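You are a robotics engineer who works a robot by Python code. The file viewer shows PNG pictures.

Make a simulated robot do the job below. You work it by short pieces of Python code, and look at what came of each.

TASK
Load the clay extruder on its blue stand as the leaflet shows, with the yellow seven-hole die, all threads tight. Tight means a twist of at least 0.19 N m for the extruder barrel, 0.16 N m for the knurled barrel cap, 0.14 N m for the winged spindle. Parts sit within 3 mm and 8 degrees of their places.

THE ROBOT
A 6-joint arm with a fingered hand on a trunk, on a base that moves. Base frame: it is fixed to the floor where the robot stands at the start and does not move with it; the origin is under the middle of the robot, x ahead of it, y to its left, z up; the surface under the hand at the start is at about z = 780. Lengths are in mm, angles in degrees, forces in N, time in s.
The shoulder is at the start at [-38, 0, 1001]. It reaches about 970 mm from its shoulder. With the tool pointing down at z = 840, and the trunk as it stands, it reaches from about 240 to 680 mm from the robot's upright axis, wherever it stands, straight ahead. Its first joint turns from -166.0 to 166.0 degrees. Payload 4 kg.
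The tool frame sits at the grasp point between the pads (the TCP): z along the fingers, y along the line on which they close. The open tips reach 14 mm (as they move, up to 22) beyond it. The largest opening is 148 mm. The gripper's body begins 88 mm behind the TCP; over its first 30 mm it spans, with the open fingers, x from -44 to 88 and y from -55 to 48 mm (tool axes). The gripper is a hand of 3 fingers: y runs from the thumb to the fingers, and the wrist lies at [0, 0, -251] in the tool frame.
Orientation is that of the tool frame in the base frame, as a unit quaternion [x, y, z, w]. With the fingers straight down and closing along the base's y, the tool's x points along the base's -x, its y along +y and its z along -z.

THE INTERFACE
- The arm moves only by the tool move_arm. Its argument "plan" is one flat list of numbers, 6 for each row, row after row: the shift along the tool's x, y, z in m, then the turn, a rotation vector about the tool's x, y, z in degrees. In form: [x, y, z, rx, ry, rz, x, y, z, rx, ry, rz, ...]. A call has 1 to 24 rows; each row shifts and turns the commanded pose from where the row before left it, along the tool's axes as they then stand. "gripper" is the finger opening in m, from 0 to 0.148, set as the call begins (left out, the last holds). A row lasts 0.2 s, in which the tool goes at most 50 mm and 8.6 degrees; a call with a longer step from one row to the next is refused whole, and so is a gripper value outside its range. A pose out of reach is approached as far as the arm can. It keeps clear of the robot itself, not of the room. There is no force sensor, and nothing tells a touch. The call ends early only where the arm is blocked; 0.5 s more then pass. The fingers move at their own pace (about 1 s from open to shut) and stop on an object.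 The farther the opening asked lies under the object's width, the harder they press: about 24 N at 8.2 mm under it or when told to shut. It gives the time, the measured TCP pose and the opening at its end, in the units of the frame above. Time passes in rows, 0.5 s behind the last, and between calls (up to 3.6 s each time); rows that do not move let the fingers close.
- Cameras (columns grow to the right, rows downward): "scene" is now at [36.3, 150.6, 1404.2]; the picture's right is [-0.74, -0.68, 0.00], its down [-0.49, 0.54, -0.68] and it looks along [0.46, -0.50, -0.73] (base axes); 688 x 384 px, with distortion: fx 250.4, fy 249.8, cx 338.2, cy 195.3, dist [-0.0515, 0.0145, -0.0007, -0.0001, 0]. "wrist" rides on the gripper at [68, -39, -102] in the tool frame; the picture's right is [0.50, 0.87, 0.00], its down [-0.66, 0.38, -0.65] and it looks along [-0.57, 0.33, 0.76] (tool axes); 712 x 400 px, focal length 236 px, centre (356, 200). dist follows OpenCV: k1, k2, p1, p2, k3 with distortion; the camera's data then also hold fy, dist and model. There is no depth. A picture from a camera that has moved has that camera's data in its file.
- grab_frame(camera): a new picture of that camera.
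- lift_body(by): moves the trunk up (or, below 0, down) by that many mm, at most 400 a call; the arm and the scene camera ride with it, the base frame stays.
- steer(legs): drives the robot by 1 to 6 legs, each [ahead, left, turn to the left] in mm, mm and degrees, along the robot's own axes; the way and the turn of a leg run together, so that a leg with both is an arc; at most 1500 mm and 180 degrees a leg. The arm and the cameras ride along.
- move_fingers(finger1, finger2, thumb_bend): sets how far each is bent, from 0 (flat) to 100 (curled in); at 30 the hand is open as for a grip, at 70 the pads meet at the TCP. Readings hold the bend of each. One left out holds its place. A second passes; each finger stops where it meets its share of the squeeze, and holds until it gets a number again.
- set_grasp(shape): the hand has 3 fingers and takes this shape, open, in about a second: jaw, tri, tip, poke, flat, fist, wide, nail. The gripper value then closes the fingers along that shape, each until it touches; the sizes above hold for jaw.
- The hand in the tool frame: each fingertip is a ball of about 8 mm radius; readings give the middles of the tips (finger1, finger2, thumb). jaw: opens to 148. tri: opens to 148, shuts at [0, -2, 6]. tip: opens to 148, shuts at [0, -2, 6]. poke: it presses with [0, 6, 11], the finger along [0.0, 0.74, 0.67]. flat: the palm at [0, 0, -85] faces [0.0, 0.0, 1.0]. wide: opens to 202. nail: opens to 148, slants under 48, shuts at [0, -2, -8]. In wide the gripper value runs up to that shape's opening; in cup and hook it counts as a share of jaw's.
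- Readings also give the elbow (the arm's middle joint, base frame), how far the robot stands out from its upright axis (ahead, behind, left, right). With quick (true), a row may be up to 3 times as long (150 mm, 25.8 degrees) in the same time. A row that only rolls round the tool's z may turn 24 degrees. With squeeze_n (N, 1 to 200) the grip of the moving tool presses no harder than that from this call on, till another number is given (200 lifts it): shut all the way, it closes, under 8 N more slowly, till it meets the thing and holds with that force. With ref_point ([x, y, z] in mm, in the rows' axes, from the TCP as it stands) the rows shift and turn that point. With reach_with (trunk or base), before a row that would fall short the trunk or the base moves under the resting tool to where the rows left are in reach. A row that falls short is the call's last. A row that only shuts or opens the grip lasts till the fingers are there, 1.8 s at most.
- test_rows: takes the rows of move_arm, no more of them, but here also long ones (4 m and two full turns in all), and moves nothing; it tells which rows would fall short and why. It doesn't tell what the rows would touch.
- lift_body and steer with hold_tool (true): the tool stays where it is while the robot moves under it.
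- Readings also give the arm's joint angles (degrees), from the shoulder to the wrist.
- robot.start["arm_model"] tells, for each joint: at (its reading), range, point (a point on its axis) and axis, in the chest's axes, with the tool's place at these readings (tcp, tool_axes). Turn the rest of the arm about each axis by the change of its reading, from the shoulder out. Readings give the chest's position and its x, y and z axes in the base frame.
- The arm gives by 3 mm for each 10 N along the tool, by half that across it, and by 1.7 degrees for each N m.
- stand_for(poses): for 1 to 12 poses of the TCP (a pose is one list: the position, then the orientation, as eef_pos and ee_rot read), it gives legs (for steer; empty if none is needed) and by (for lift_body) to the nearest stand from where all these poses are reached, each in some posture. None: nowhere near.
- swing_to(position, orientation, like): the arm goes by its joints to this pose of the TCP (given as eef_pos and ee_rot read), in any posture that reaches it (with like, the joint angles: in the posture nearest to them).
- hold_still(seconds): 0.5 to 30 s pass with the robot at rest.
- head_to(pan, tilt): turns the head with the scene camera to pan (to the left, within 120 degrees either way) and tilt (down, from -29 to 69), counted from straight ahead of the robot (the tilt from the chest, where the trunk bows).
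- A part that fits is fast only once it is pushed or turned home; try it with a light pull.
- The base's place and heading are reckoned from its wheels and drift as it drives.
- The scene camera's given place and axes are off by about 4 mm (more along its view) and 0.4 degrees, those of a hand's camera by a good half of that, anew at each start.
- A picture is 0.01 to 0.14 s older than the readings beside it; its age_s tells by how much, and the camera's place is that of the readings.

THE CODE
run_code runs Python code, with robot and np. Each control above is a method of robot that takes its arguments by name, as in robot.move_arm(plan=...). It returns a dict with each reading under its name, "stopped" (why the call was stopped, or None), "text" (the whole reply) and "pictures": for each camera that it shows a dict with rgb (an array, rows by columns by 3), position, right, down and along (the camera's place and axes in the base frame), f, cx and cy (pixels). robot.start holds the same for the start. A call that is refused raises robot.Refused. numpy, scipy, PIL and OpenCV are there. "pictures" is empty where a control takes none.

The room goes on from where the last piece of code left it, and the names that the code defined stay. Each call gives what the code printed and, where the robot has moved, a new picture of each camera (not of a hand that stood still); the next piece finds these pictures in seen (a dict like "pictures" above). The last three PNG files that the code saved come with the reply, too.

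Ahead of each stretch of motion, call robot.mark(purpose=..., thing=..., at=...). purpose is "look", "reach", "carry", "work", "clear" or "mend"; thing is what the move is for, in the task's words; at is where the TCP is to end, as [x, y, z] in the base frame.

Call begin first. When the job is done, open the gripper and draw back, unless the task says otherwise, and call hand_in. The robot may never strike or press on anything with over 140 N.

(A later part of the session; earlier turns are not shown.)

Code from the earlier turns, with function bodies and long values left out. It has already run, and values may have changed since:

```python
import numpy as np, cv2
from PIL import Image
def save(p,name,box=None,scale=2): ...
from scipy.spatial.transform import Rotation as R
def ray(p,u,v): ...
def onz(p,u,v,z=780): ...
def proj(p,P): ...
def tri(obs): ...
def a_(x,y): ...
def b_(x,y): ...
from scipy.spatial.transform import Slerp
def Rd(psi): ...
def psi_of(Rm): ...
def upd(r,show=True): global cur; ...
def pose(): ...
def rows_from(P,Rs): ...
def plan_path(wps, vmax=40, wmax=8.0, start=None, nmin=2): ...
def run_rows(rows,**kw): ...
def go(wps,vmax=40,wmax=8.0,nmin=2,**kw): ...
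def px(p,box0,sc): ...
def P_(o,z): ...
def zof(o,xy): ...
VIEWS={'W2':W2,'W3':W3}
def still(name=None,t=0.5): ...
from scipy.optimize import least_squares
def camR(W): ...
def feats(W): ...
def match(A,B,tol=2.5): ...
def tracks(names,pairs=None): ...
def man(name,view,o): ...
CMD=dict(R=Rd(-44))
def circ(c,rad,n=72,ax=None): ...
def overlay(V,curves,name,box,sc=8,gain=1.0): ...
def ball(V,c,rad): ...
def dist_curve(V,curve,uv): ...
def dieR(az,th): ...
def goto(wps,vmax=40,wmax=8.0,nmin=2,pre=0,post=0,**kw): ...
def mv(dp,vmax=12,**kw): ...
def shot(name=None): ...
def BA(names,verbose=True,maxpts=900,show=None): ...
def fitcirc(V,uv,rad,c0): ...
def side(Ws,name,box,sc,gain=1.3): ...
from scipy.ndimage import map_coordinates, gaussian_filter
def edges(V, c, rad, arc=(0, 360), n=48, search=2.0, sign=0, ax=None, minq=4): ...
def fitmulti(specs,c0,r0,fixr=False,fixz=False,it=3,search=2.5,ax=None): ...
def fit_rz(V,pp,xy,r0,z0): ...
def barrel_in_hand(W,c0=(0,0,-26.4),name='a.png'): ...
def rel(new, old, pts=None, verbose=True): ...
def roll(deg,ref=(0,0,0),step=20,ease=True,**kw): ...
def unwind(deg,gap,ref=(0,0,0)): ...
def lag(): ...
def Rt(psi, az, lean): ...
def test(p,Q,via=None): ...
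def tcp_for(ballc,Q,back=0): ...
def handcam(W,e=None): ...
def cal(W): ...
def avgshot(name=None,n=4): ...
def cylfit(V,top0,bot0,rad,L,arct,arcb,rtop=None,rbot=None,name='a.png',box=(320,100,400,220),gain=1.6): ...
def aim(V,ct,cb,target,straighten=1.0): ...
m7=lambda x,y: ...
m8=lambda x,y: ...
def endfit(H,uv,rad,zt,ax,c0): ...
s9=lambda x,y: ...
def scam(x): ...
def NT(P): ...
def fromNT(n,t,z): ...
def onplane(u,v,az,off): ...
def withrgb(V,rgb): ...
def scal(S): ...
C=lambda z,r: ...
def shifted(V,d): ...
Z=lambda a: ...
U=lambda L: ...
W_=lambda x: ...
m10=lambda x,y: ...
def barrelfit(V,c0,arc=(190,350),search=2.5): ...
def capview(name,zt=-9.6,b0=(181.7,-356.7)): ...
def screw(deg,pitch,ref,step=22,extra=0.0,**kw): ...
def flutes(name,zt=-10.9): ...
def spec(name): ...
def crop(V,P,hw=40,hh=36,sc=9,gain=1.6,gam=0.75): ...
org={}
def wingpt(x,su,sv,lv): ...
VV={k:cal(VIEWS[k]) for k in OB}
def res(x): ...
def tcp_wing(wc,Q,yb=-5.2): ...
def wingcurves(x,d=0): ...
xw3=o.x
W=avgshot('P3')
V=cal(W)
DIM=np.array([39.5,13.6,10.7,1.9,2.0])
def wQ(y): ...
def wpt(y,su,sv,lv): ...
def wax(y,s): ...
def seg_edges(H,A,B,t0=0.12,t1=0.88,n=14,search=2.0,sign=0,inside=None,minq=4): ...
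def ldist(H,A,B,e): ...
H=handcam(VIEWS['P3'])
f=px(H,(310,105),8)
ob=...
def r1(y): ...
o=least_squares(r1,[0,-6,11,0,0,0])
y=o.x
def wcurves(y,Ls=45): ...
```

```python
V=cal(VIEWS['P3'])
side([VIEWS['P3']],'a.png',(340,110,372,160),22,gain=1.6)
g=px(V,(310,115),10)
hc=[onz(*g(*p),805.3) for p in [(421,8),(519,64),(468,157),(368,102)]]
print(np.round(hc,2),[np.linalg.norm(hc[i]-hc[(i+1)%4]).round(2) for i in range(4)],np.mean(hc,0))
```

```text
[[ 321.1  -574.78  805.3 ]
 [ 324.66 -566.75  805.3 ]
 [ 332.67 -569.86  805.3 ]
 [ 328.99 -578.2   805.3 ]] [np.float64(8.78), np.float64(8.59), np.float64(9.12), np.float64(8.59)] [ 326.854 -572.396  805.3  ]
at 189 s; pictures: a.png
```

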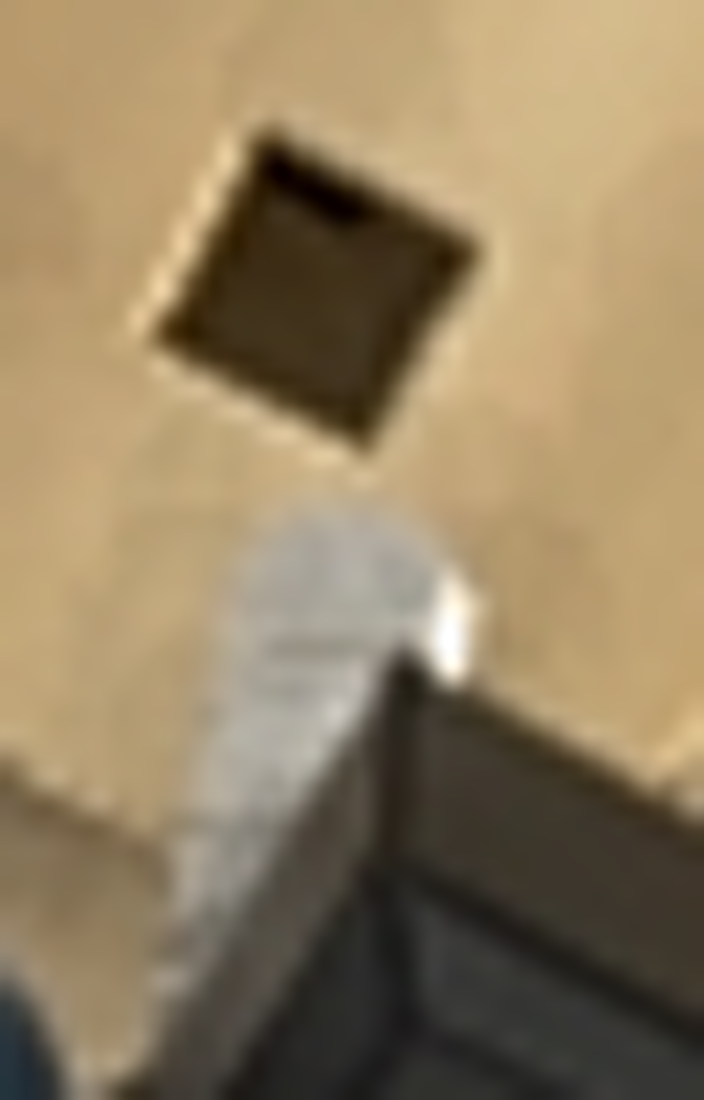

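```python
tg=np.array(px(V,(340,110),22)(352,232)[1:])
for z in np.arange(782,790,1.): print(z,(proj(V,np.r_[hc[2][:2],z])[0]-tg).round(2))
# hole corner in P0,P1 with each view's own offset removed
def shifted(V,d): U=dict(V);U['position']=V['position']-d;return U
U0=shifted(VV['P0'],xw3[-6:-3]);U1=shifted(VV['P1'],xw3[-3:]);U15=shifted(VV['C15'],xw3[11:14]);U7=shifted(VV['C7'],xw3[14:17]);U38=shifted(VV['W38'],xw3[17:20])
print(tri([px(U0,(295,110),8)(458,98),px(U1,(295,130),8)(438,65),px(U7,org['C7'],9)(1256-720,150),px(U15,org['C15'],9)(128,212),px(U38,org['W38'],6)(344,208)]))
print(tri([px(U0,(295,110),8)(458,98),px(U1,(295,130),8)(438,65)]))
print(tri([px(U0,(295,110),8)(411,182),px(U1,(295,130),8)(385,157)]))
print(xw3[:3])
```

```text
782.0 [ 0.68 -1.2 ]
783.0 [ 0.69 -0.75]
784.0 [ 0.69 -0.3 ]
785.0 [0.7  0.16]
786.0 [0.71 0.62]
787.0 [0.71 1.08]
788.0 [0.72 1.54]
789.0 [0.72 2.01]
(array([ 322.151, -575.626,  801.952]), [array([0.5, 0.4]), array([0.6, 0.6]), array([1.1, 0.1]), array([-0.1, -0.4]), array([-2.7,  2.9])])
(array([ 322.725, -575.98 ,  799.956]), [array([-0., -0.]), array([0., 0.])])
(array([ 328.956, -579.646,  804.771]), [array([-0.1, -0. ]), array([0.1, 0. ])])
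[ 327.451 -574.105  834.822]
at 189 s; pictures: none, as the robot has not moved
```

```python
def wing_edges(H,y,search=2.0):
    ctr=wpt(y,0,0,1);E=[]
    for a,b,t0,t1,n in [((-1,-1,0),(-1,1,0),.25,.88,10),((-1,1,0),(-1,1,1),.15,.6,4),((1,1,1),(1,-1,1),.12,.88,10),((1,-1,0),(1,-1,1),.2,.8,4),((-1,-1,0),(1,-1,0),.04,.24,8),((-1,-1,0),(1,-1,0),.88,.97,4),((-1,1,1),(1,1,1),.06,.96,24)]:
        E.append((a,b,seg_edges(H,wpt(y,*a),wpt(y,*b),t0,t1,n,search,sign=1,inside=ctr,minq=2)))
    return E
def tip_edges(H,y,Ls,search=2.0,sign=0):
    return edges(H,wax(y,Ls),3.95,(195,330),n=48,search=search,sign=sign,ax=wQ(y),minq=2)
def shaftline(H,y,s0,s1,sgn):
    A,B=wax(y,s0),wax(y,s1);n=np.cross(B-A,A-H['position']);n/=np.linalg.norm(n);return A+sgn*3.95*n,B+sgn*3.95*n
def fitsp(H,y0,Ls=50,tip=True,wLs=0.15,verbose=True):
    z=np.r_[y0,Ls]
    for k in range(3):
        s=2.2 if k==0 else 1.2
        E=wing_edges(H,z[:6],s)
        et=tip_edges(H,z[:6],z[6],s) if tip else np.zeros((0,2))
        sg=1 if proj(H,shaftline(H,z,25,48,1)[0])[0,0]<proj(H,wax(z,25))[0,0] else -1
        es=seg_edges(H,*shaftline(H,z,26,z[6]-2,sg),0,1,12,s,minq=2) if tip else np.zeros((0,2))
        def f(z):
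            out=[ldist(H,wpt(z,*a),wpt(z,*b),e)*(0.4 if a==(-1,1,1) else 1) for a,b,e in E if len(e)]
            if len(et): out.append(dist_curve(H,circ(wax(z,z[6]),3.95,120,wQ(z)),et))
            if len(es): out.append(ldist(H,*shaftline(H,z,26,48,sg),es))
            out.append([(z[6]-Ls)*wLs]);return np.concatenate(out)
        o=least_squares(f,z,loss='soft_l1',f_scale=0.25);z=o.x
    if verbose: print('  sp',z.round(2),'tip',wax(z,z[6]).round(2),'n',[len(e) for a,b,e in E],len(et),len(es),'rms %.2f'%np.sqrt(np.mean(o.fun**2)))
    return z
for k in ['P1','P2']:
    Hk=handcam(VIEWS[k]);zk=fitsp(Hk,[-0.4,-5.8,11,0,0,0] if k=='P1' else [0.1,-6.5,11,0,0,3],tip=False)
    Vk=cal(VIEWS[k]);print('   axis at rack top',Vk['P']+Vk['Q'].apply(wax(zk,31)),'tip',Vk['P']+Vk['Q'].apply(wax(zk,50)))
z0=fitsp(H,y,tip=False)
z1=fitsp(H,y+[0,0,0,-0.6,0,0],Ls=49,wLs=0.01)
z2=fitsp(H,z1[:6],Ls=50,wLs=5)
overlay(H,wcurves(z2[:6],z2[6]),'a.png',(310,115,400,225),sc=10,gain=1.7)
```

```text
sp [-0.68 -5.77 11.43  0.21 -0.26 -0.56 50.  ] tip [-0.91 -5.96 61.43] n [10, 4, 10, 4, 8, 4, 24] 0 0 rms 0.08
   axis at rack top [ 326.573 -573.87   803.918] tip [ 326.573 -573.887  784.918]
  sp [-1.53 -6.3  13.28  1.2  -3.96  3.23 50.  ] tip [-4.95 -7.44 63.15] n [10, 4, 10, 4, 8, 4, 23] 0 0 rms 0.16
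   axis at rack top [ 328.723 -575.943  801.793] tip [ 329.669 -576.782  782.835]
  sp [-0.15 -6.32 10.4  -3.05 -1.74  0.22 50.  ] tip [-1.67 -3.66 60.31] n [10, 4, 10, 4, 8, 4, 24] 0 0 rms 0.15
  sp [ 0.28 -6.46  9.77 -3.92 -0.52 -0.11 48.12] tip [-0.15 -3.17 57.77] n [10, 4, 10, 4, 8, 4, 24] 18 11 rms 0.17
  sp [ 0.06 -6.35 10.08 -4.19 -1.28  0.   50.  ] tip [-1.05 -2.69 59.93] n [10, 4, 10, 4, 8, 4, 24] 18 12 rms 0.18
at 189 s; pictures: a.png
```

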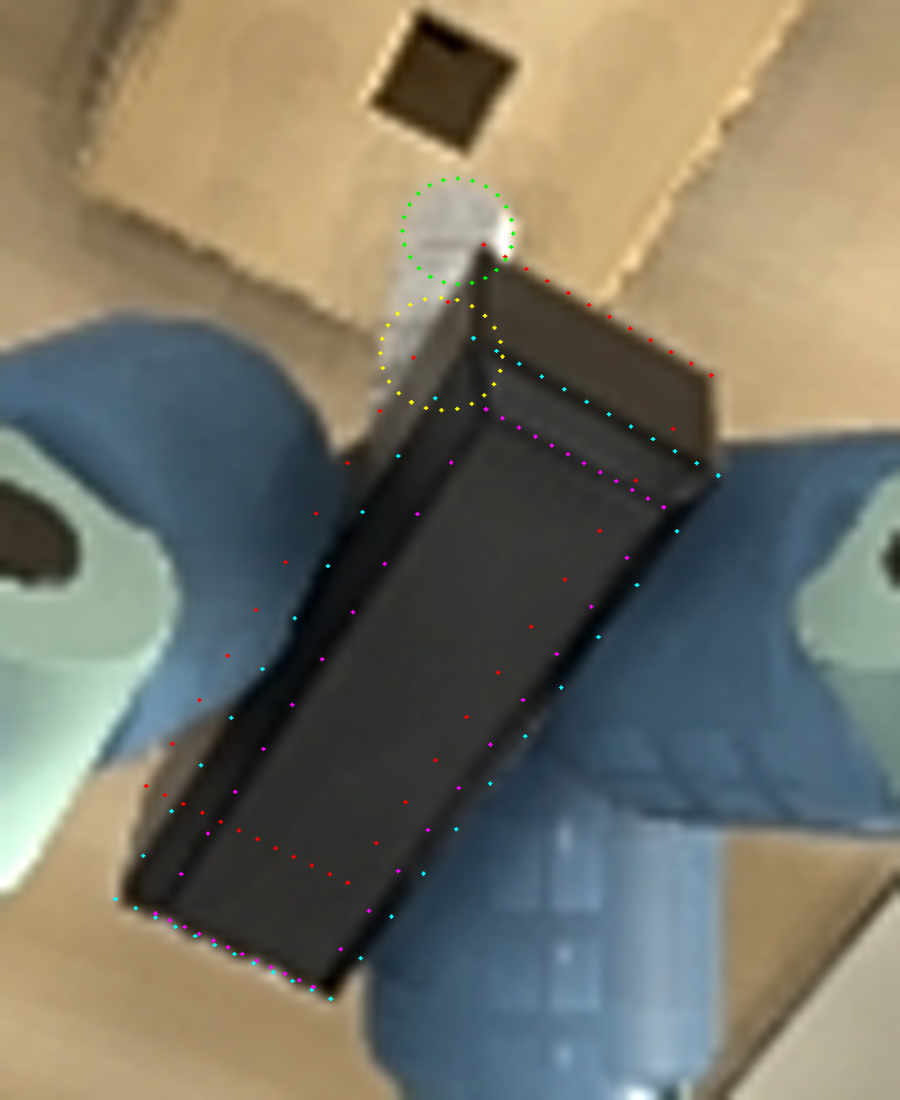

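```python
ZS=z2.copy();CMD['P']=V['P'].copy()
Q=Rd(-12)*R.from_rotvec(ZS[3:6],degrees=True).inv()
tipt=wax(ZS,50)
tp=np.array([180.8,-355.5,948.])-Q.apply(tipt);print(tp)
Qm=Slerp([0,1],R.concatenate([CMD['R'],Q]))
r=goto([([318,-552,935],Qm(0.15)),([255,-460,1010],Qm(0.6)),(tp+[9,-13,15],Q),(tp,Q)],vmax=36)
W=avgshot('P4');V=cal(W);H=handcam(W);print(V['P'],V['Q'].apply([0,0,1]))
z=fitsp(H,ZS[:6],wLs=5)
side([W],'a.png',(325,95,395,185),12,gain=1.7)
```

```text
[ 182.543 -348.648 1007.585]
t 191.3 pos [180.8, -346.3, 1005.7] psi -12.02 zax [-0.0323, -0.0589, -0.9977] gap 16.2 j [32.1, -4.9, 0.0, 110.5, 3.7, 62.0, -155.0] stop None # 0
   tips [[5.5, 5.8, 3.1], [-5.3, 6.2, 3.8], [0.3, -19.6, 5.4]] bend [71.0, 71.0, 64.0]
   cmd [ 182.54 -348.65 1007.59]
[ 180.684 -347.054 1005.972] [-0.032 -0.06  -0.998]
  sp [ 0.12 -6.42  9.68 -4.76 -1.16 -0.05 50.  ] tip [-0.89 -2.27 59.5 ] n [10, 4, 10, 4, 6, 2, 17] 17 10 rms 0.20
at 191 s; pictures: scene, wrist, a.png
```

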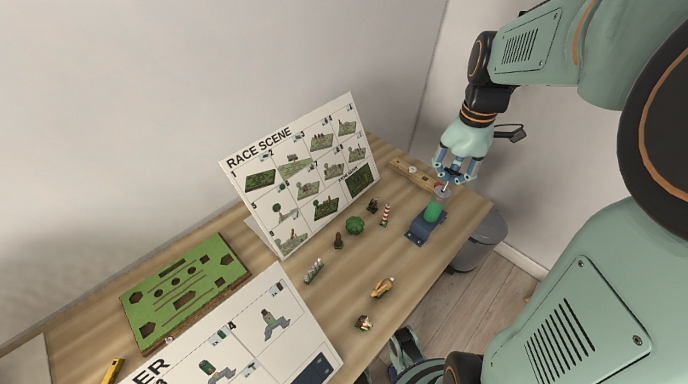

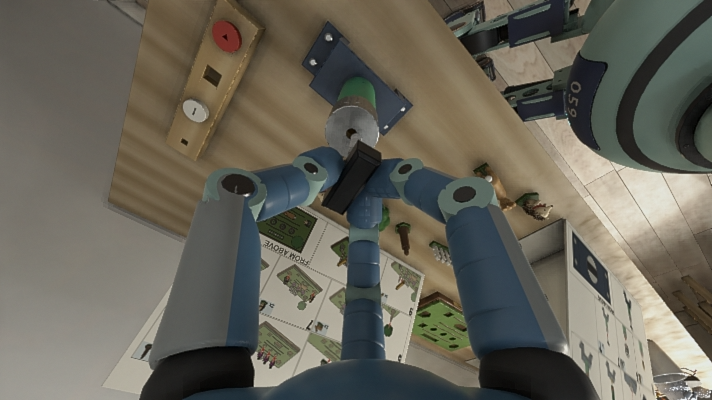

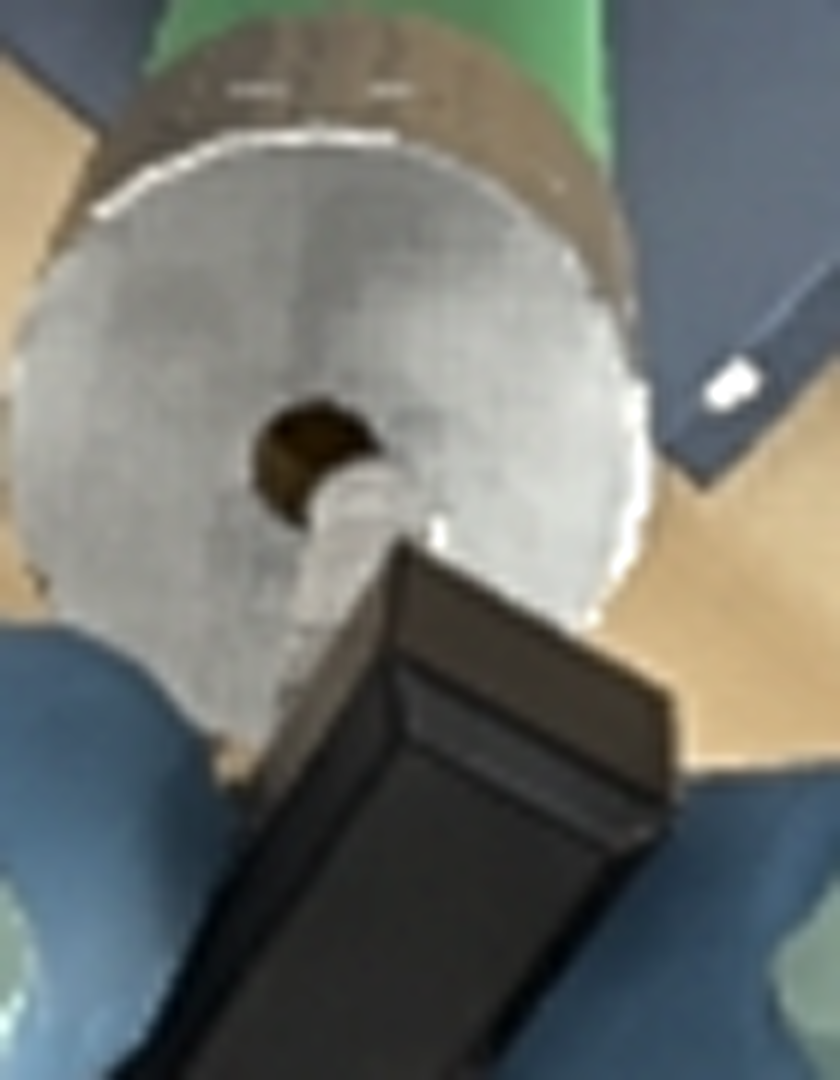

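```python
xo=fitmulti([(V,[(150,400)],0)],[181.3,-356.2,937.5],20.1,fixr=True,search=3)
xh=fitmulti([(V,[(120,330)],1)],np.r_[xo[:2],937.6],4.2,fixz=True,fixr=True)
xh2=fitmulti([(V,[(120,330)],1)],np.r_[xo[:2],937.6],4.2,fixz=True)
tipw=V['P']+V['Q'].apply(wax(z,50));print('tip',tipw,'axis',V['Q'].apply(wQ(z).apply([0,0,-1])))
xt=fitmulti([(V,[(190,275)],-1)],tipw,3.95,fixz=True,fixr=True,search=1.5)
ray_=(tipw-V['position']);ray_/=-ray_[2];print('ray',ray_)
overlay(V,[circ(xo[:3],20.1),circ(xh[:3],4.2,24),circ(tipw,3.95,24),circ(np.r_[tipw[:2],937.6],3.95,24)],'a.png',(325,100,385,160),sc=16,gain=1.5)
```

```text
fit [ 179.32 -357.03  940.69   20.1 ] n [31] rms 0.37
  fit [ 180.84 -356.77  937.6     4.2 ] n [28] rms 0.08
  fit [ 180.83 -356.82  937.6     4.17] n [28] rms 0.07
tip [ 179.186 -353.042  946.743] axis [ 0.005  0.017 -1.   ]
  fit [ 179.3  -353.18  946.74    3.95] n [12] rms 0.07
ray [ 0.426  0.089 -1.   ]
at 191 s; pictures: a.png
```

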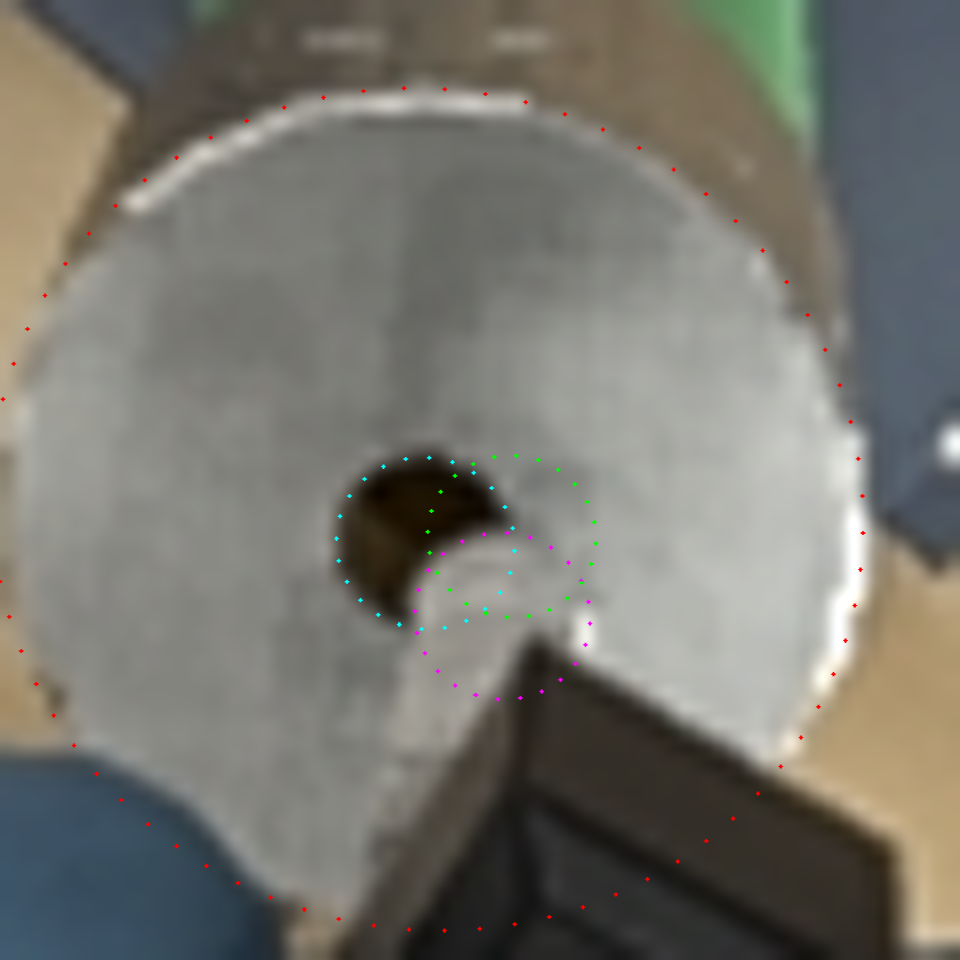

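```python
ZC=938.5
hole=np.r_[onz(V,*proj(V,xh[:3])[0],ZC)];print(hole)
tipw=xt[:3].copy();top=V['P']+V['Q'].apply(wax(z,0))
tgt=hole-5*ray_+np.r_[ray_[:2]/np.linalg.norm(ray_[:2])*1.0,0]
p,Q=aim(V,top,tipw,tgt);print(p-V['P'])
r=goto([(p,Q)],vmax=4)
def spview(name,z0):
    W=avgshot(name);V=cal(W);H=handcam(W);z=fitsp(H,z0[:6],wLs=5)
    tipw=V['P']+V['Q'].apply(wax(z,50));print('  tip',tipw.round(2),'axis',V['Q'].apply(wQ(z).apply([0,0,-1])).round(3),'P',V['P'].round(2))
    return W,V,H,z,tipw
W,V,H,z5,tipw=spview('P5',z)
side([VIEWS['P4'],W],'a.png',(335,115,380,160),16,gain=1.5)
```

```text
[ 180.47  -356.827  938.5  ]
[ 0.462 -3.062 -3.346]
t 192.1 pos [182.5, -351.7, 1003.9] psi -12.00 zax [-0.0419, -0.0739, -0.9964] gap 16.2 j [31.6, -4.5, 0.0, 110.4, 2.8, 61.0, -154.0] stop None # 0
   tips [[5.5, 5.8, 3.1], [-5.3, 6.2, 3.8], [0.3, -19.6, 5.4]] bend [71.0, 71.0, 64.0]
   cmd [ 181.15 -350.12 1002.63]
  sp [ 0.04 -6.38  9.81 -4.81 -1.35  0.   50.  ] tip [-1.13 -2.19 59.61] n [10, 4, 10, 4, 6, 3, 17] 18 12 rms 0.19
  tip [ 180.08 -357.49  944.49] axis [-0.001  0.003 -1.   ] P [ 181.92 -350.69 1003.74]
at 192 s; pictures: scene, wrist, a.png
```

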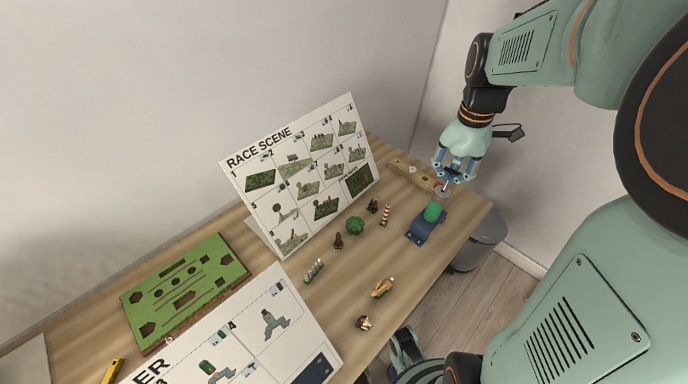

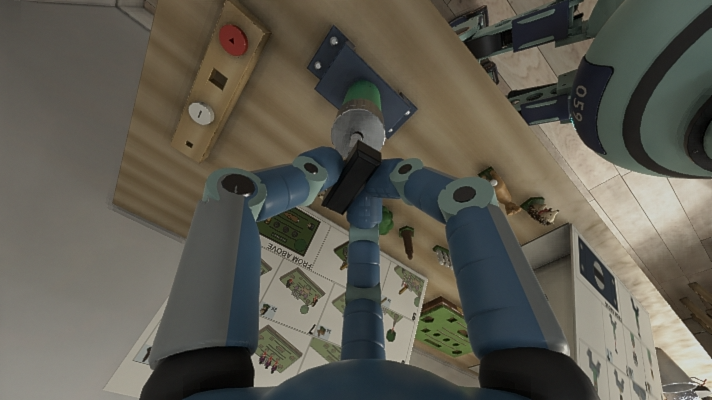

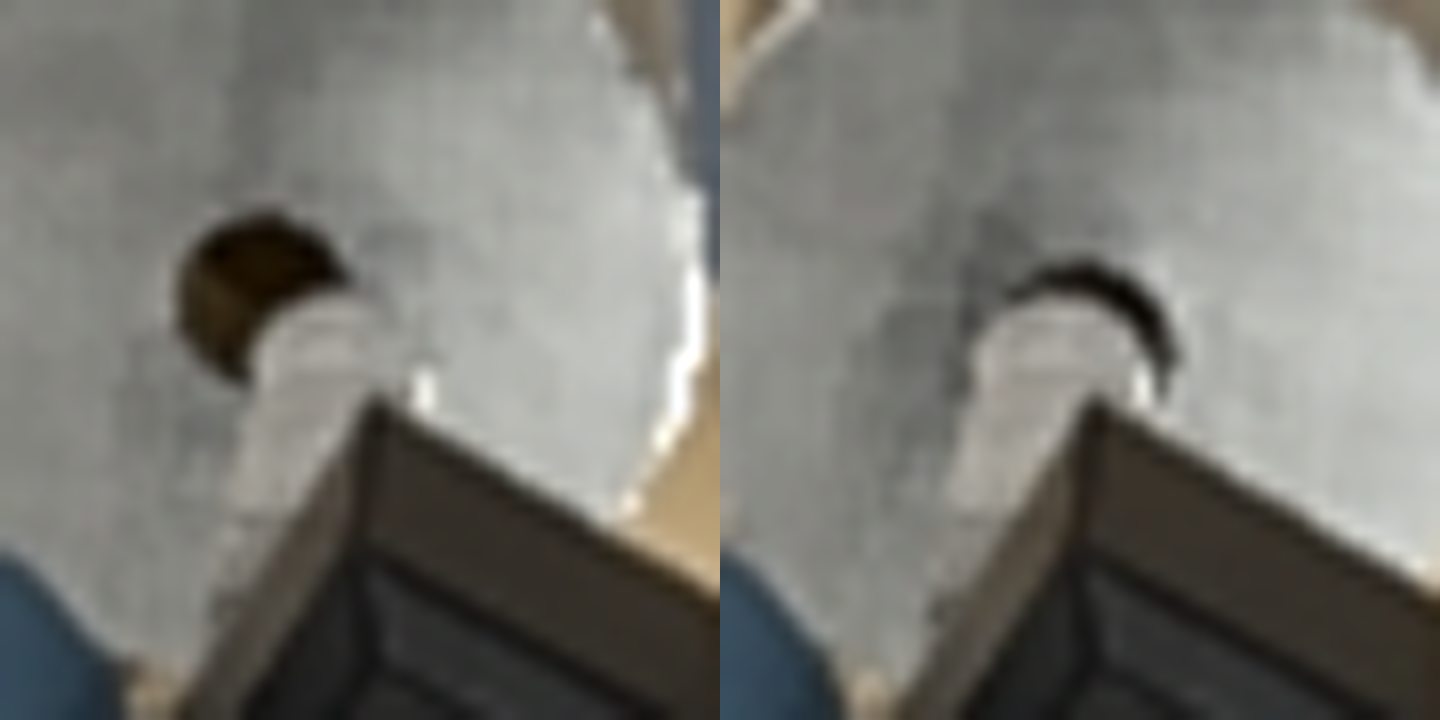

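```python
xh=fitmulti([(V,[(235,365)],1)],[180.8,-356.3,ZC],4.2,fixz=True,fixr=True,search=1.5)
xt=fitmulti([(V,[(235,330)],-1)],tipw,3.95,fixz=True,fixr=True,search=1.2)
ray_=(tipw-V['position']);ray_/=-ray_[2]
print('tip',tipw,xt[:3],'on ray at cap',tipw+ray_*(tipw[2]-ZC),ray_)
overlay(V,[circ(xh[:3],4.2,24),circ(tipw,3.95,24),circ(np.r_[tipw[:2],ZC],3.95,24)],'a.png',(343,125,373,155),sc=30,gain=1.5)
```

```text
fit [ 180.85 -356.57  938.5     4.2 ] n [17] rms 0.09
  fit [ 180.11 -357.32  944.49    3.95] n [12] rms 0.05
tip [ 180.076 -357.487  944.492] [ 180.108 -357.32   944.492] on ray at cap [ 182.561 -357.042  938.5  ] [ 0.415  0.074 -1.   ]
at 192 s; pictures: a.png
```

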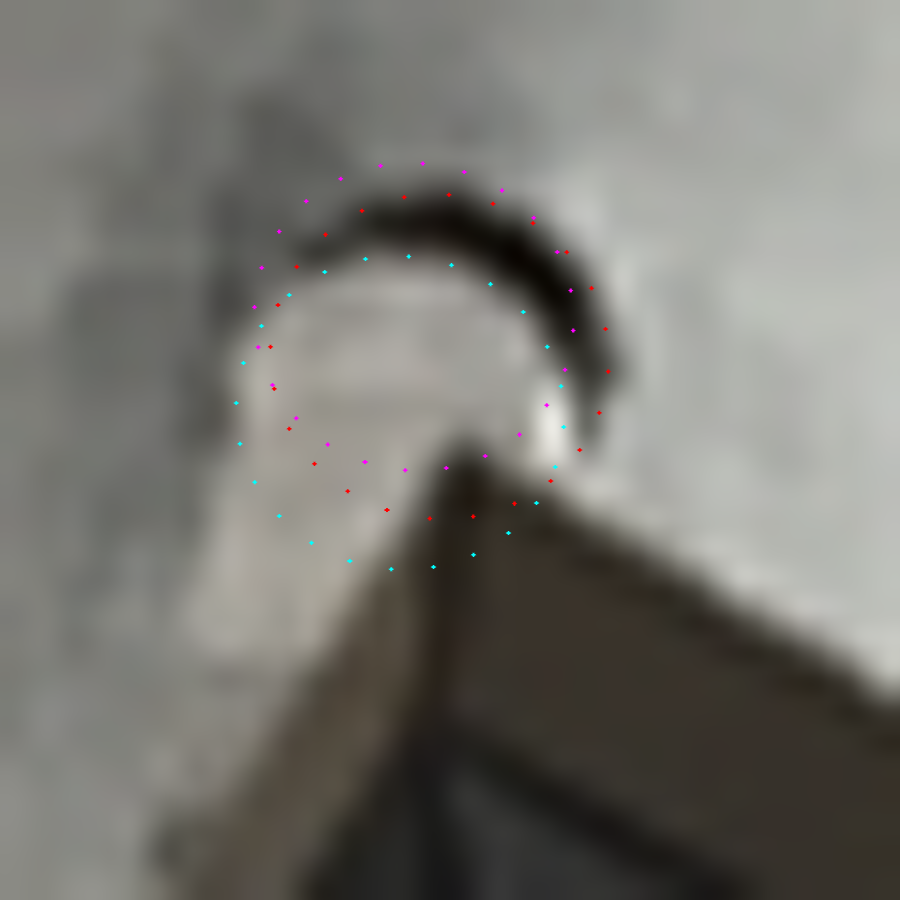

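```python
P0_=CMD['P'].copy()
r=goto([(P0_+[-0.15,0.65,-3.8],None),(P0_+[0.9,0.85,-6.6],None),(P0_+[1.1,0.9,-8.0],None)],vmax=2.6)
W,V,H,z6,tipw=spview('P6',z5)
side([VIEWS['P5'],W],'a.png',(335,115,380,160),16,gain=1.5)
```

```text
t 193.2 pos [183.4, -350.9, 997.1] psi -12.00 zax [-0.0419, -0.0739, -0.9964] gap 16.3 j [31.3, -4.2, 0.0, 111.1, 2.7, 59.9, -153.8] stop None # 0
   tips [[5.5, 5.8, 3.1], [-5.3, 6.2, 3.8], [0.3, -19.6, 5.4]] bend [71.0, 71.0, 64.0]
   cmd [ 182.25 -349.22  994.63]
  sp [-0.03 -5.99  9.78 -5.08 -2.19 -0.1  50.  ] tip [-1.94 -1.56 59.54] n [10, 4, 10, 2, 8, 3, 17] 17 10 rms 0.21
  tip [ 182.64 -356.52  938.18] axis [ 0.014  0.005 -1.   ] P [ 183.59 -350.2   997.43]
at 193 s; pictures: scene, wrist, a.png
```

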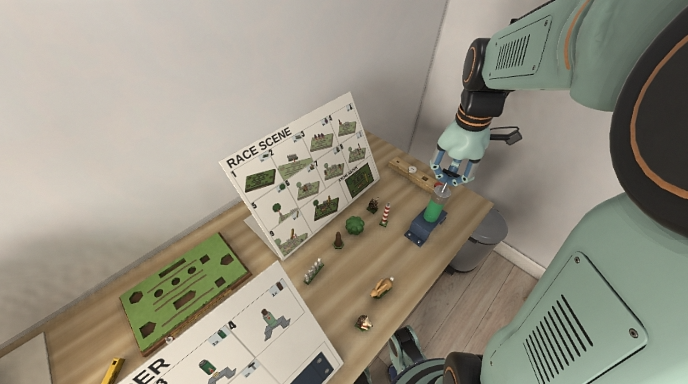

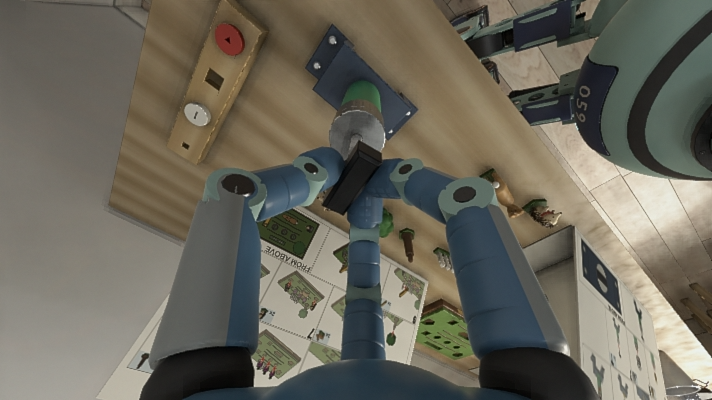

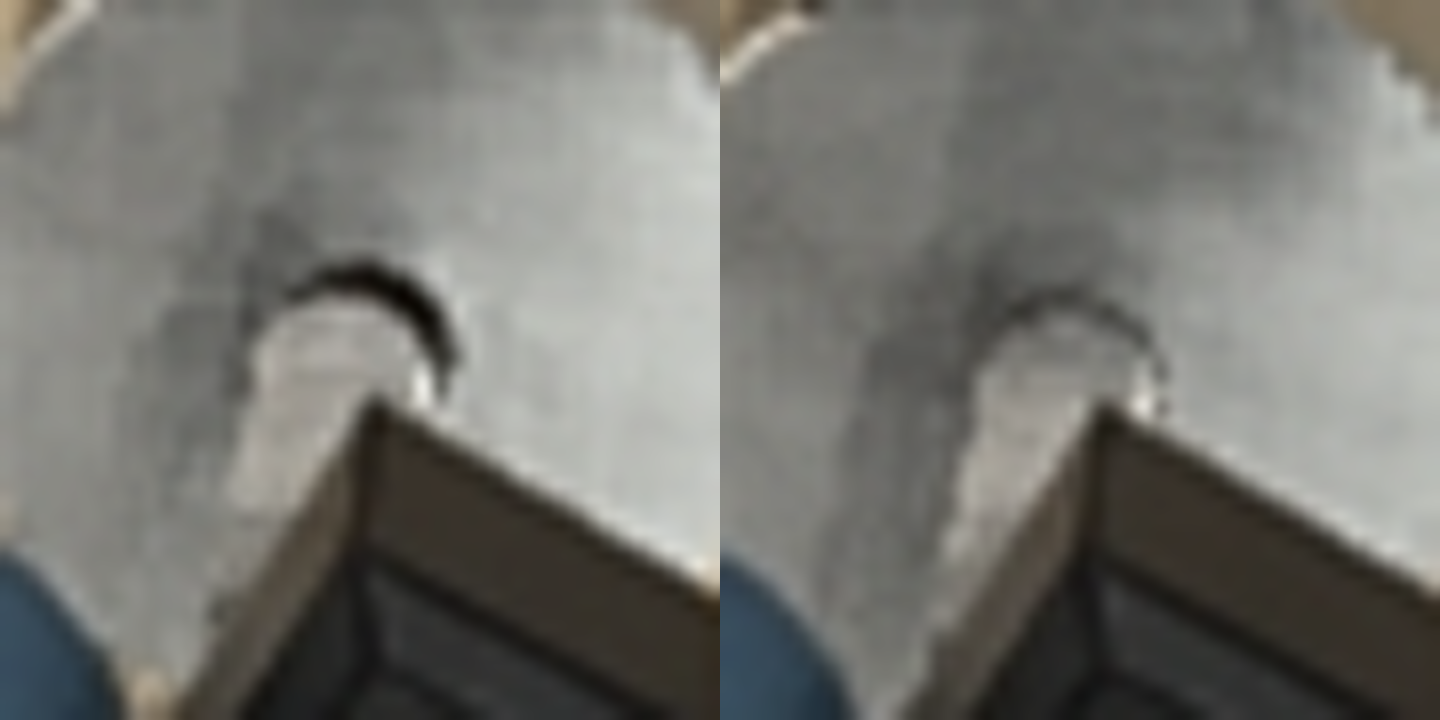

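```python
def relpose(Va,Vb,verbose=True):
    # refine Vb's camera against Va using table-level and stand features (depth from a coarse height map)
    ga=cv2.cvtColor(Va['rgb'],cv2.COLOR_RGB2GRAY);gb=cv2.cvtColor(Vb['rgb'],cv2.COLOR_RGB2GRAY)
    mask=np.zeros_like(ga);mask[5:150,175:270]=255;mask[5:120,290:335]=255;mask[80:150,388:425]=255;mask[60:118,335:388]=255
    p=cv2.goodFeaturesToTrack(ga,80,0.01,4,mask=mask)
    q,st,_=cv2.calcOpticalFlowPyrLK(ga,gb,p,None,winSize=(9,9),maxLevel=2)
    return p[st[:,0]==1,0],q[st[:,0]==1,0]
Va,Vb=cal(VIEWS['P5']),cal(VIEWS['P6'])
def shift(A,B,box):
    a=cv2.cvtColor(A['rgb'],cv2.COLOR_RGB2GRAY)[box[1]:box[3],box[0]:box[2]].astype(np.float32);b=cv2.cvtColor(B['rgb'],cv2.COLOR_RGB2GRAY)[box[1]:box[3],box[0]:box[2]].astype(np.float32)
    M=np.eye(2,3,dtype=np.float32);cc,M=cv2.findTransformECC(a,b,M,cv2.MOTION_TRANSLATION,(3,100,1e-6),None,1);return M[:,2].round(2),round(cc,3)
for nm,bx in [('wing near',(352,143,386,165)),('wing far',(316,195,345,216)),('thumb',(295,150,335,185)),('f1',(385,155,425,190))]:
    print(nm,shift(Va,Vb,bx))
for k in ['P5','P6']:
    U=cal(VIEWS[k]);print(k,VIEWS[k]['rd']['eef_pos'],VIEWS[k]['position'],VIEWS[k]['rd']['joint angles'] if 'joint angles' in VIEWS[k]['rd'] else list(VIEWS[k]['rd'].keys()))
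    xo=fitmulti([(U,[(140,225),(315,385)],0)],[181,-356.5,ZC],20.1,fixz=True,search=2.5)
ims=[]
for k in ['P5','P6']:
    im=VIEWS[k]['rgb'][127:150,346:371].astype(float);ims.append(cv2.resize(np.clip(im*1.6,0,255).astype(np.uint8),None,fx=30,fy=30,interpolation=cv2.INTER_NEAREST))
Image.fromarray(np.hstack(ims)).save('a.png')
```

```text
wing near (array([0.6 , 0.35], dtype=float32), 0.981)
wing far (array([0.23, 0.53], dtype=float32), 0.922)
thumb (array([0.14, 0.15], dtype=float32), 0.991)
f1 (array([0.23, 0.13], dtype=float32), 0.985)
P5 [182.5, -351.7, 1003.9] [ 110.9 -366.9 1110. ] [31.6, -4.5, 0.0, 110.4, 2.8, 61.0, -154.0]
  fit [ 181.2  -356.16  938.5    20.23] n [20] rms 0.37
P6 [183.4, -350.9, 997.1] [ 113.4 -366.8 1104.2] [31.3, -4.2, 0.0, 111.1, 2.7, 59.9, -153.8]
  fit [ 181.75 -356.48  938.5    20.29] n [19] rms 0.37
at 193 s; pictures: a.png
```

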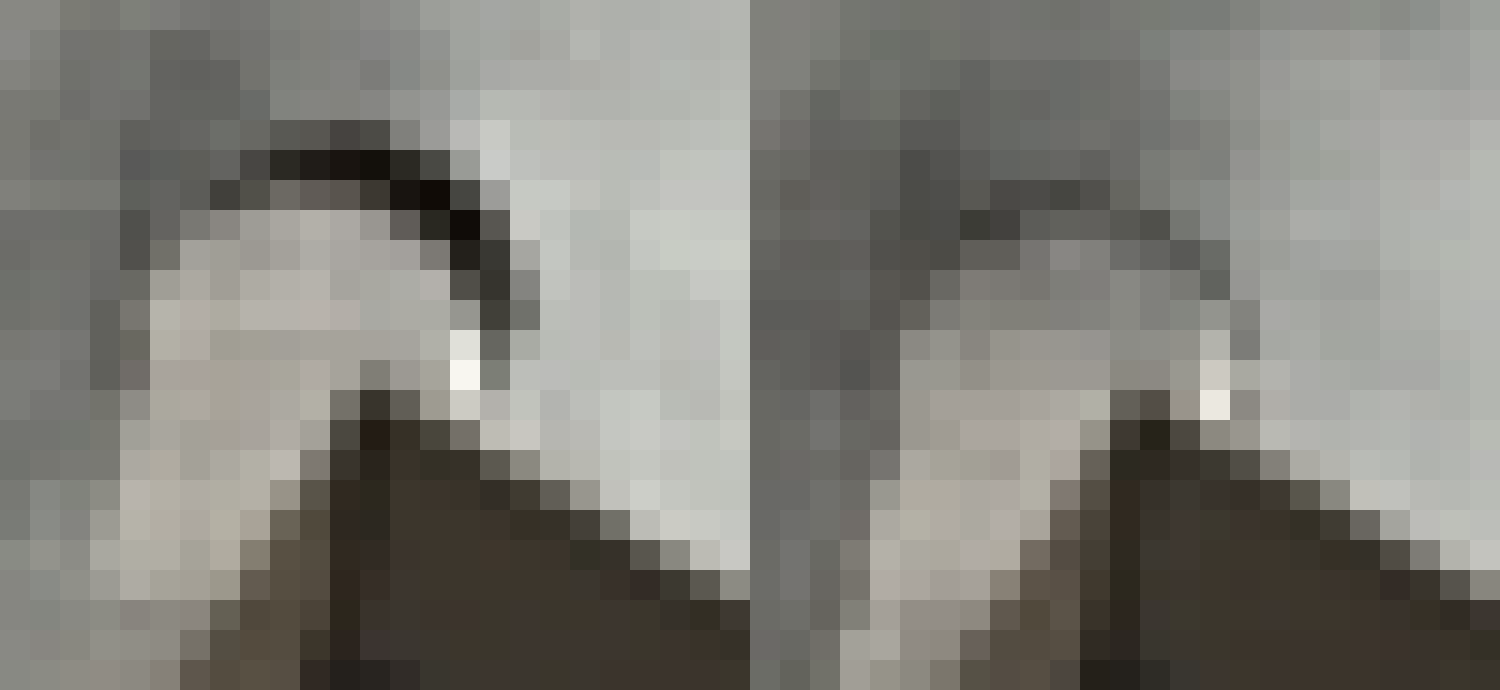

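```python
def track(A,B,pts,hw=7,init=None):
    ga=cv2.cvtColor(A['rgb'],cv2.COLOR_RGB2GRAY).astype(np.float32);gb=cv2.cvtColor(B['rgb'],cv2.COLOR_RGB2GRAY).astype(np.float32)
    out=[]
    yy,xx=np.mgrid[-hw:hw+1,-hw:hw+1].astype(float);wt=np.exp(-(xx**2+yy**2)/(2*(hw*0.7)**2)).ravel()
    ga=gaussian_filter(ga,0.6);gb=gaussian_filter(gb,0.6)
    for (u,v,zz) in pts:
        G=np.array([onz(A,u+a,v+b,zz) for a,b in[(0,0),(5,0),(0,5)]]);q=proj(B,G);M=np.c_[(q[1]-q[0])/5,(q[2]-q[0])/5]
        T=map_coordinates(ga,[v+yy.ravel(),u+xx.ravel()],order=3,mode='nearest',prefilter=False)
        D=M@np.vstack([xx.ravel(),yy.ravel()])
        def f(p): return wt*(p[2]*map_coordinates(gb,[p[1]+D[1],p[0]+D[0]],order=3,mode='nearest',prefilter=False)+p[3]-T)
        o=least_squares(f,np.r_[q[0],1,0],x_scale=[1,1,.1,10]);J=o.jac
        C=np.linalg.inv(J.T@J+1e-9*np.eye(4))[:2,:2]*max(np.mean(o.fun**2),0.5)*6+np.eye(2)*0.04**2
        out.append((G[0],o.x[:2],np.linalg.cholesky(np.linalg.inv(C)).T))
    return out
def refine(A,B,pts,hw=7,verbose=True):
    tr=track(A,B,pts,hw)
    def mk(x):
        U=dict(B);Rr=R.from_rotvec(x[3:],degrees=True);U['position']=B['P']+x[:3]+Rr.apply(B['position']-B['P'])
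        for k in('right','down','along'):U[k]=Rr.apply(B[k])
        U['P']=B['P']+x[:3];U['Q']=Rr*B['Q'];return U
    def f(x):
        U=mk(x);return np.r_[np.concatenate([L@(proj(U,X)[0]-q) for X,q,L in tr]),x[:3]/1.2,x[3:]/0.25]
    o=least_squares(f,np.zeros(6),loss='soft_l1',f_scale=1.5)
    if verbose: print('  corr',o.x.round(2),'sd',np.sqrt(np.diag(np.linalg.inv(o.jac.T@o.jac))).round(2),'chi %.2f'%np.sqrt(np.mean(o.fun**2)))
    return mk(o.x)
save(VIEWS['P5'],'a.png',scale=2)
```

```text
at 193 s; pictures: a.png
```

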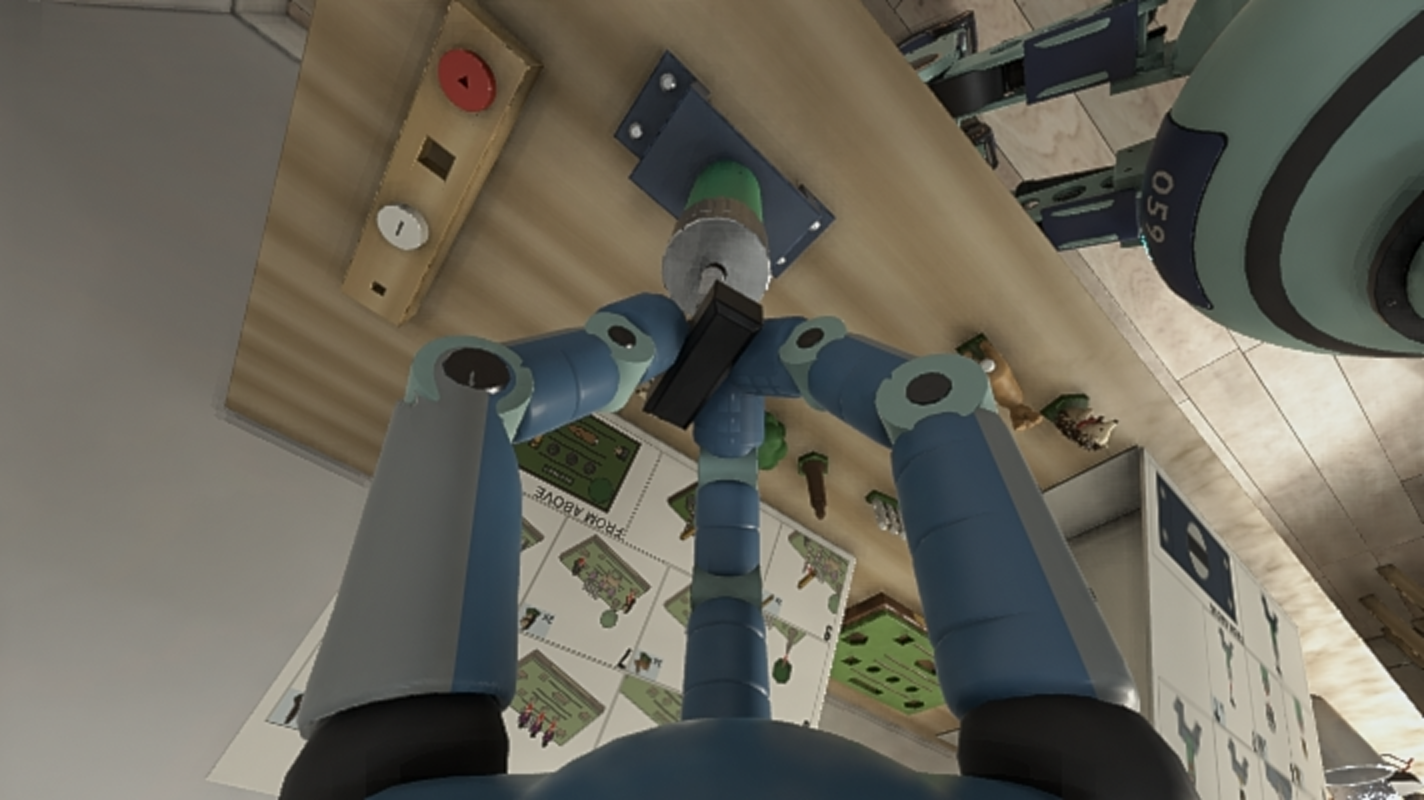

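```python
A5=cal(VIEWS['P5'])
def leafz(u,v):
    o,d=ray(A5,u,v);p0=np.array([365.4,-487.3,780]);e1=np.array([146.4,395.8,0]);e2=np.array([150*.938,-150*.347,263]);n=np.cross(e1,e2)
    return (o+d*((p0-o)@n)/(d@n))[2]
PTS=[(334,41,786),(318,66,786),(407,112,786),(232,40,812),(218,79,804),(200,114,812),(189,144,803),(316,89,826),(200,160,792),(406,232,790),(410,254,835),(534,203,790),(548,216,815),(571,225,782),(441,299,800),(450,335,800),(592,191,0),(620,176,0),(118,8,30),(360,82,827),(580,92,480),(530,110,200)]
PTS+=[(u,v,leafz(u,v)) for u,v in[(300,252),(305,290),(268,310),(325,332),(270,358),(405,286),(392,333),(412,315),(310,225)]]
B6=refine(A5,cal(VIEWS['P6']),PTS);print(B6['P']-A5['P'])
B4=refine(A5,cal(VIEWS['P4']),PTS);print(B4['P']-A5['P'])
print('hole P4',onz(B4,*proj(cal(VIEWS['P4']),[180.84,-356.77,937.6])[0],ZC))
H=handcam(VIEWS['P6']);print('tip6',B6['P']+B6['Q'].apply(wax(z6,50)),'tip5 model',B6['P']+B6['Q'].apply(wax(z5,50)))
```

```text
corr [-0.65  0.16 -0.67 -0.    0.01 -0.04] sd [0.05 0.06 0.07 0.01 0.01 0.01] chi 3.49
[ 1.018  0.65  -6.985]
  corr [ 0.49  0.47 -0.04 -0.03  0.02 -0.03] sd [0.05 0.05 0.06 0.01 0.01 0.01] chi 3.15
[-0.747  4.099  2.187]
hole P4 [ 180.913 -356.396  938.5  ]
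tip6 [ 181.975 -356.362  937.505] tip5 model [ 181.058 -356.814  937.505]
at 193 s; pictures: none, as the robot has not moved
```

```python
r=mv([-0.7,0.4,-1.5],vmax=1.5)
W,V,H,z7,tipw=spview('P7',z6)
B7=refine(A5,V,PTS);print(B7['P']-A5['P'],'cmd',CMD['P']-P0_)
for nm,bx in [('wing near',(352,143,386,165)),('wing far',(316,195,345,216)),('thumb',(295,150,335,185)),('f1',(385,155,425,190))]:
    print(nm,shift(A5,V,bx))
side([VIEWS['P6'],W],'a.png',(335,115,380,160),16,gain=1.5)
```

```text
t 193.7 pos [183.3, -350.6, 996.8] psi -12.01 zax [-0.0422, -0.0759, -0.9962] gap 16.2 j [31.3, -4.3, 0.0, 111.4, 2.7, 59.7, -153.7] stop None # 0
   tips [[5.5, 5.8, 3.1], [-5.3, 6.2, 3.8], [0.3, -19.6, 5.4]] bend [71.0, 71.0, 64.0]
   cmd [ 181.55 -348.82  993.13]
  sp [-0.03 -6.19  9.39 -5.17 -2.2   0.12 50.  ] tip [-1.95 -1.69 59.15] n [10, 4, 10, 4, 8, 2, 17] 16 11 rms 0.23
  tip [ 182.22 -356.63  938.28] axis [ 0.014  0.003 -1.   ] P [ 183.15 -350.05  997.12]
  corr [-0.34  0.25 -0.66  0.02 -0.01 -0.02] sd [0.04 0.04 0.05 0.01 0.01 0.  ] chi 3.03
[ 0.901  0.89  -7.283] cmd [ 0.4  1.3 -9.5]
wing near (array([0.38, 0.57], dtype=float32), 0.967)
wing far (array([-0.13,  0.84], dtype=float32), 0.924)
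thumb (array([0.08, 0.07], dtype=float32), 0.994)
f1 (array([0.06, 0.22], dtype=float32), 0.991)
at 194 s; pictures: scene, wrist, a.png
```

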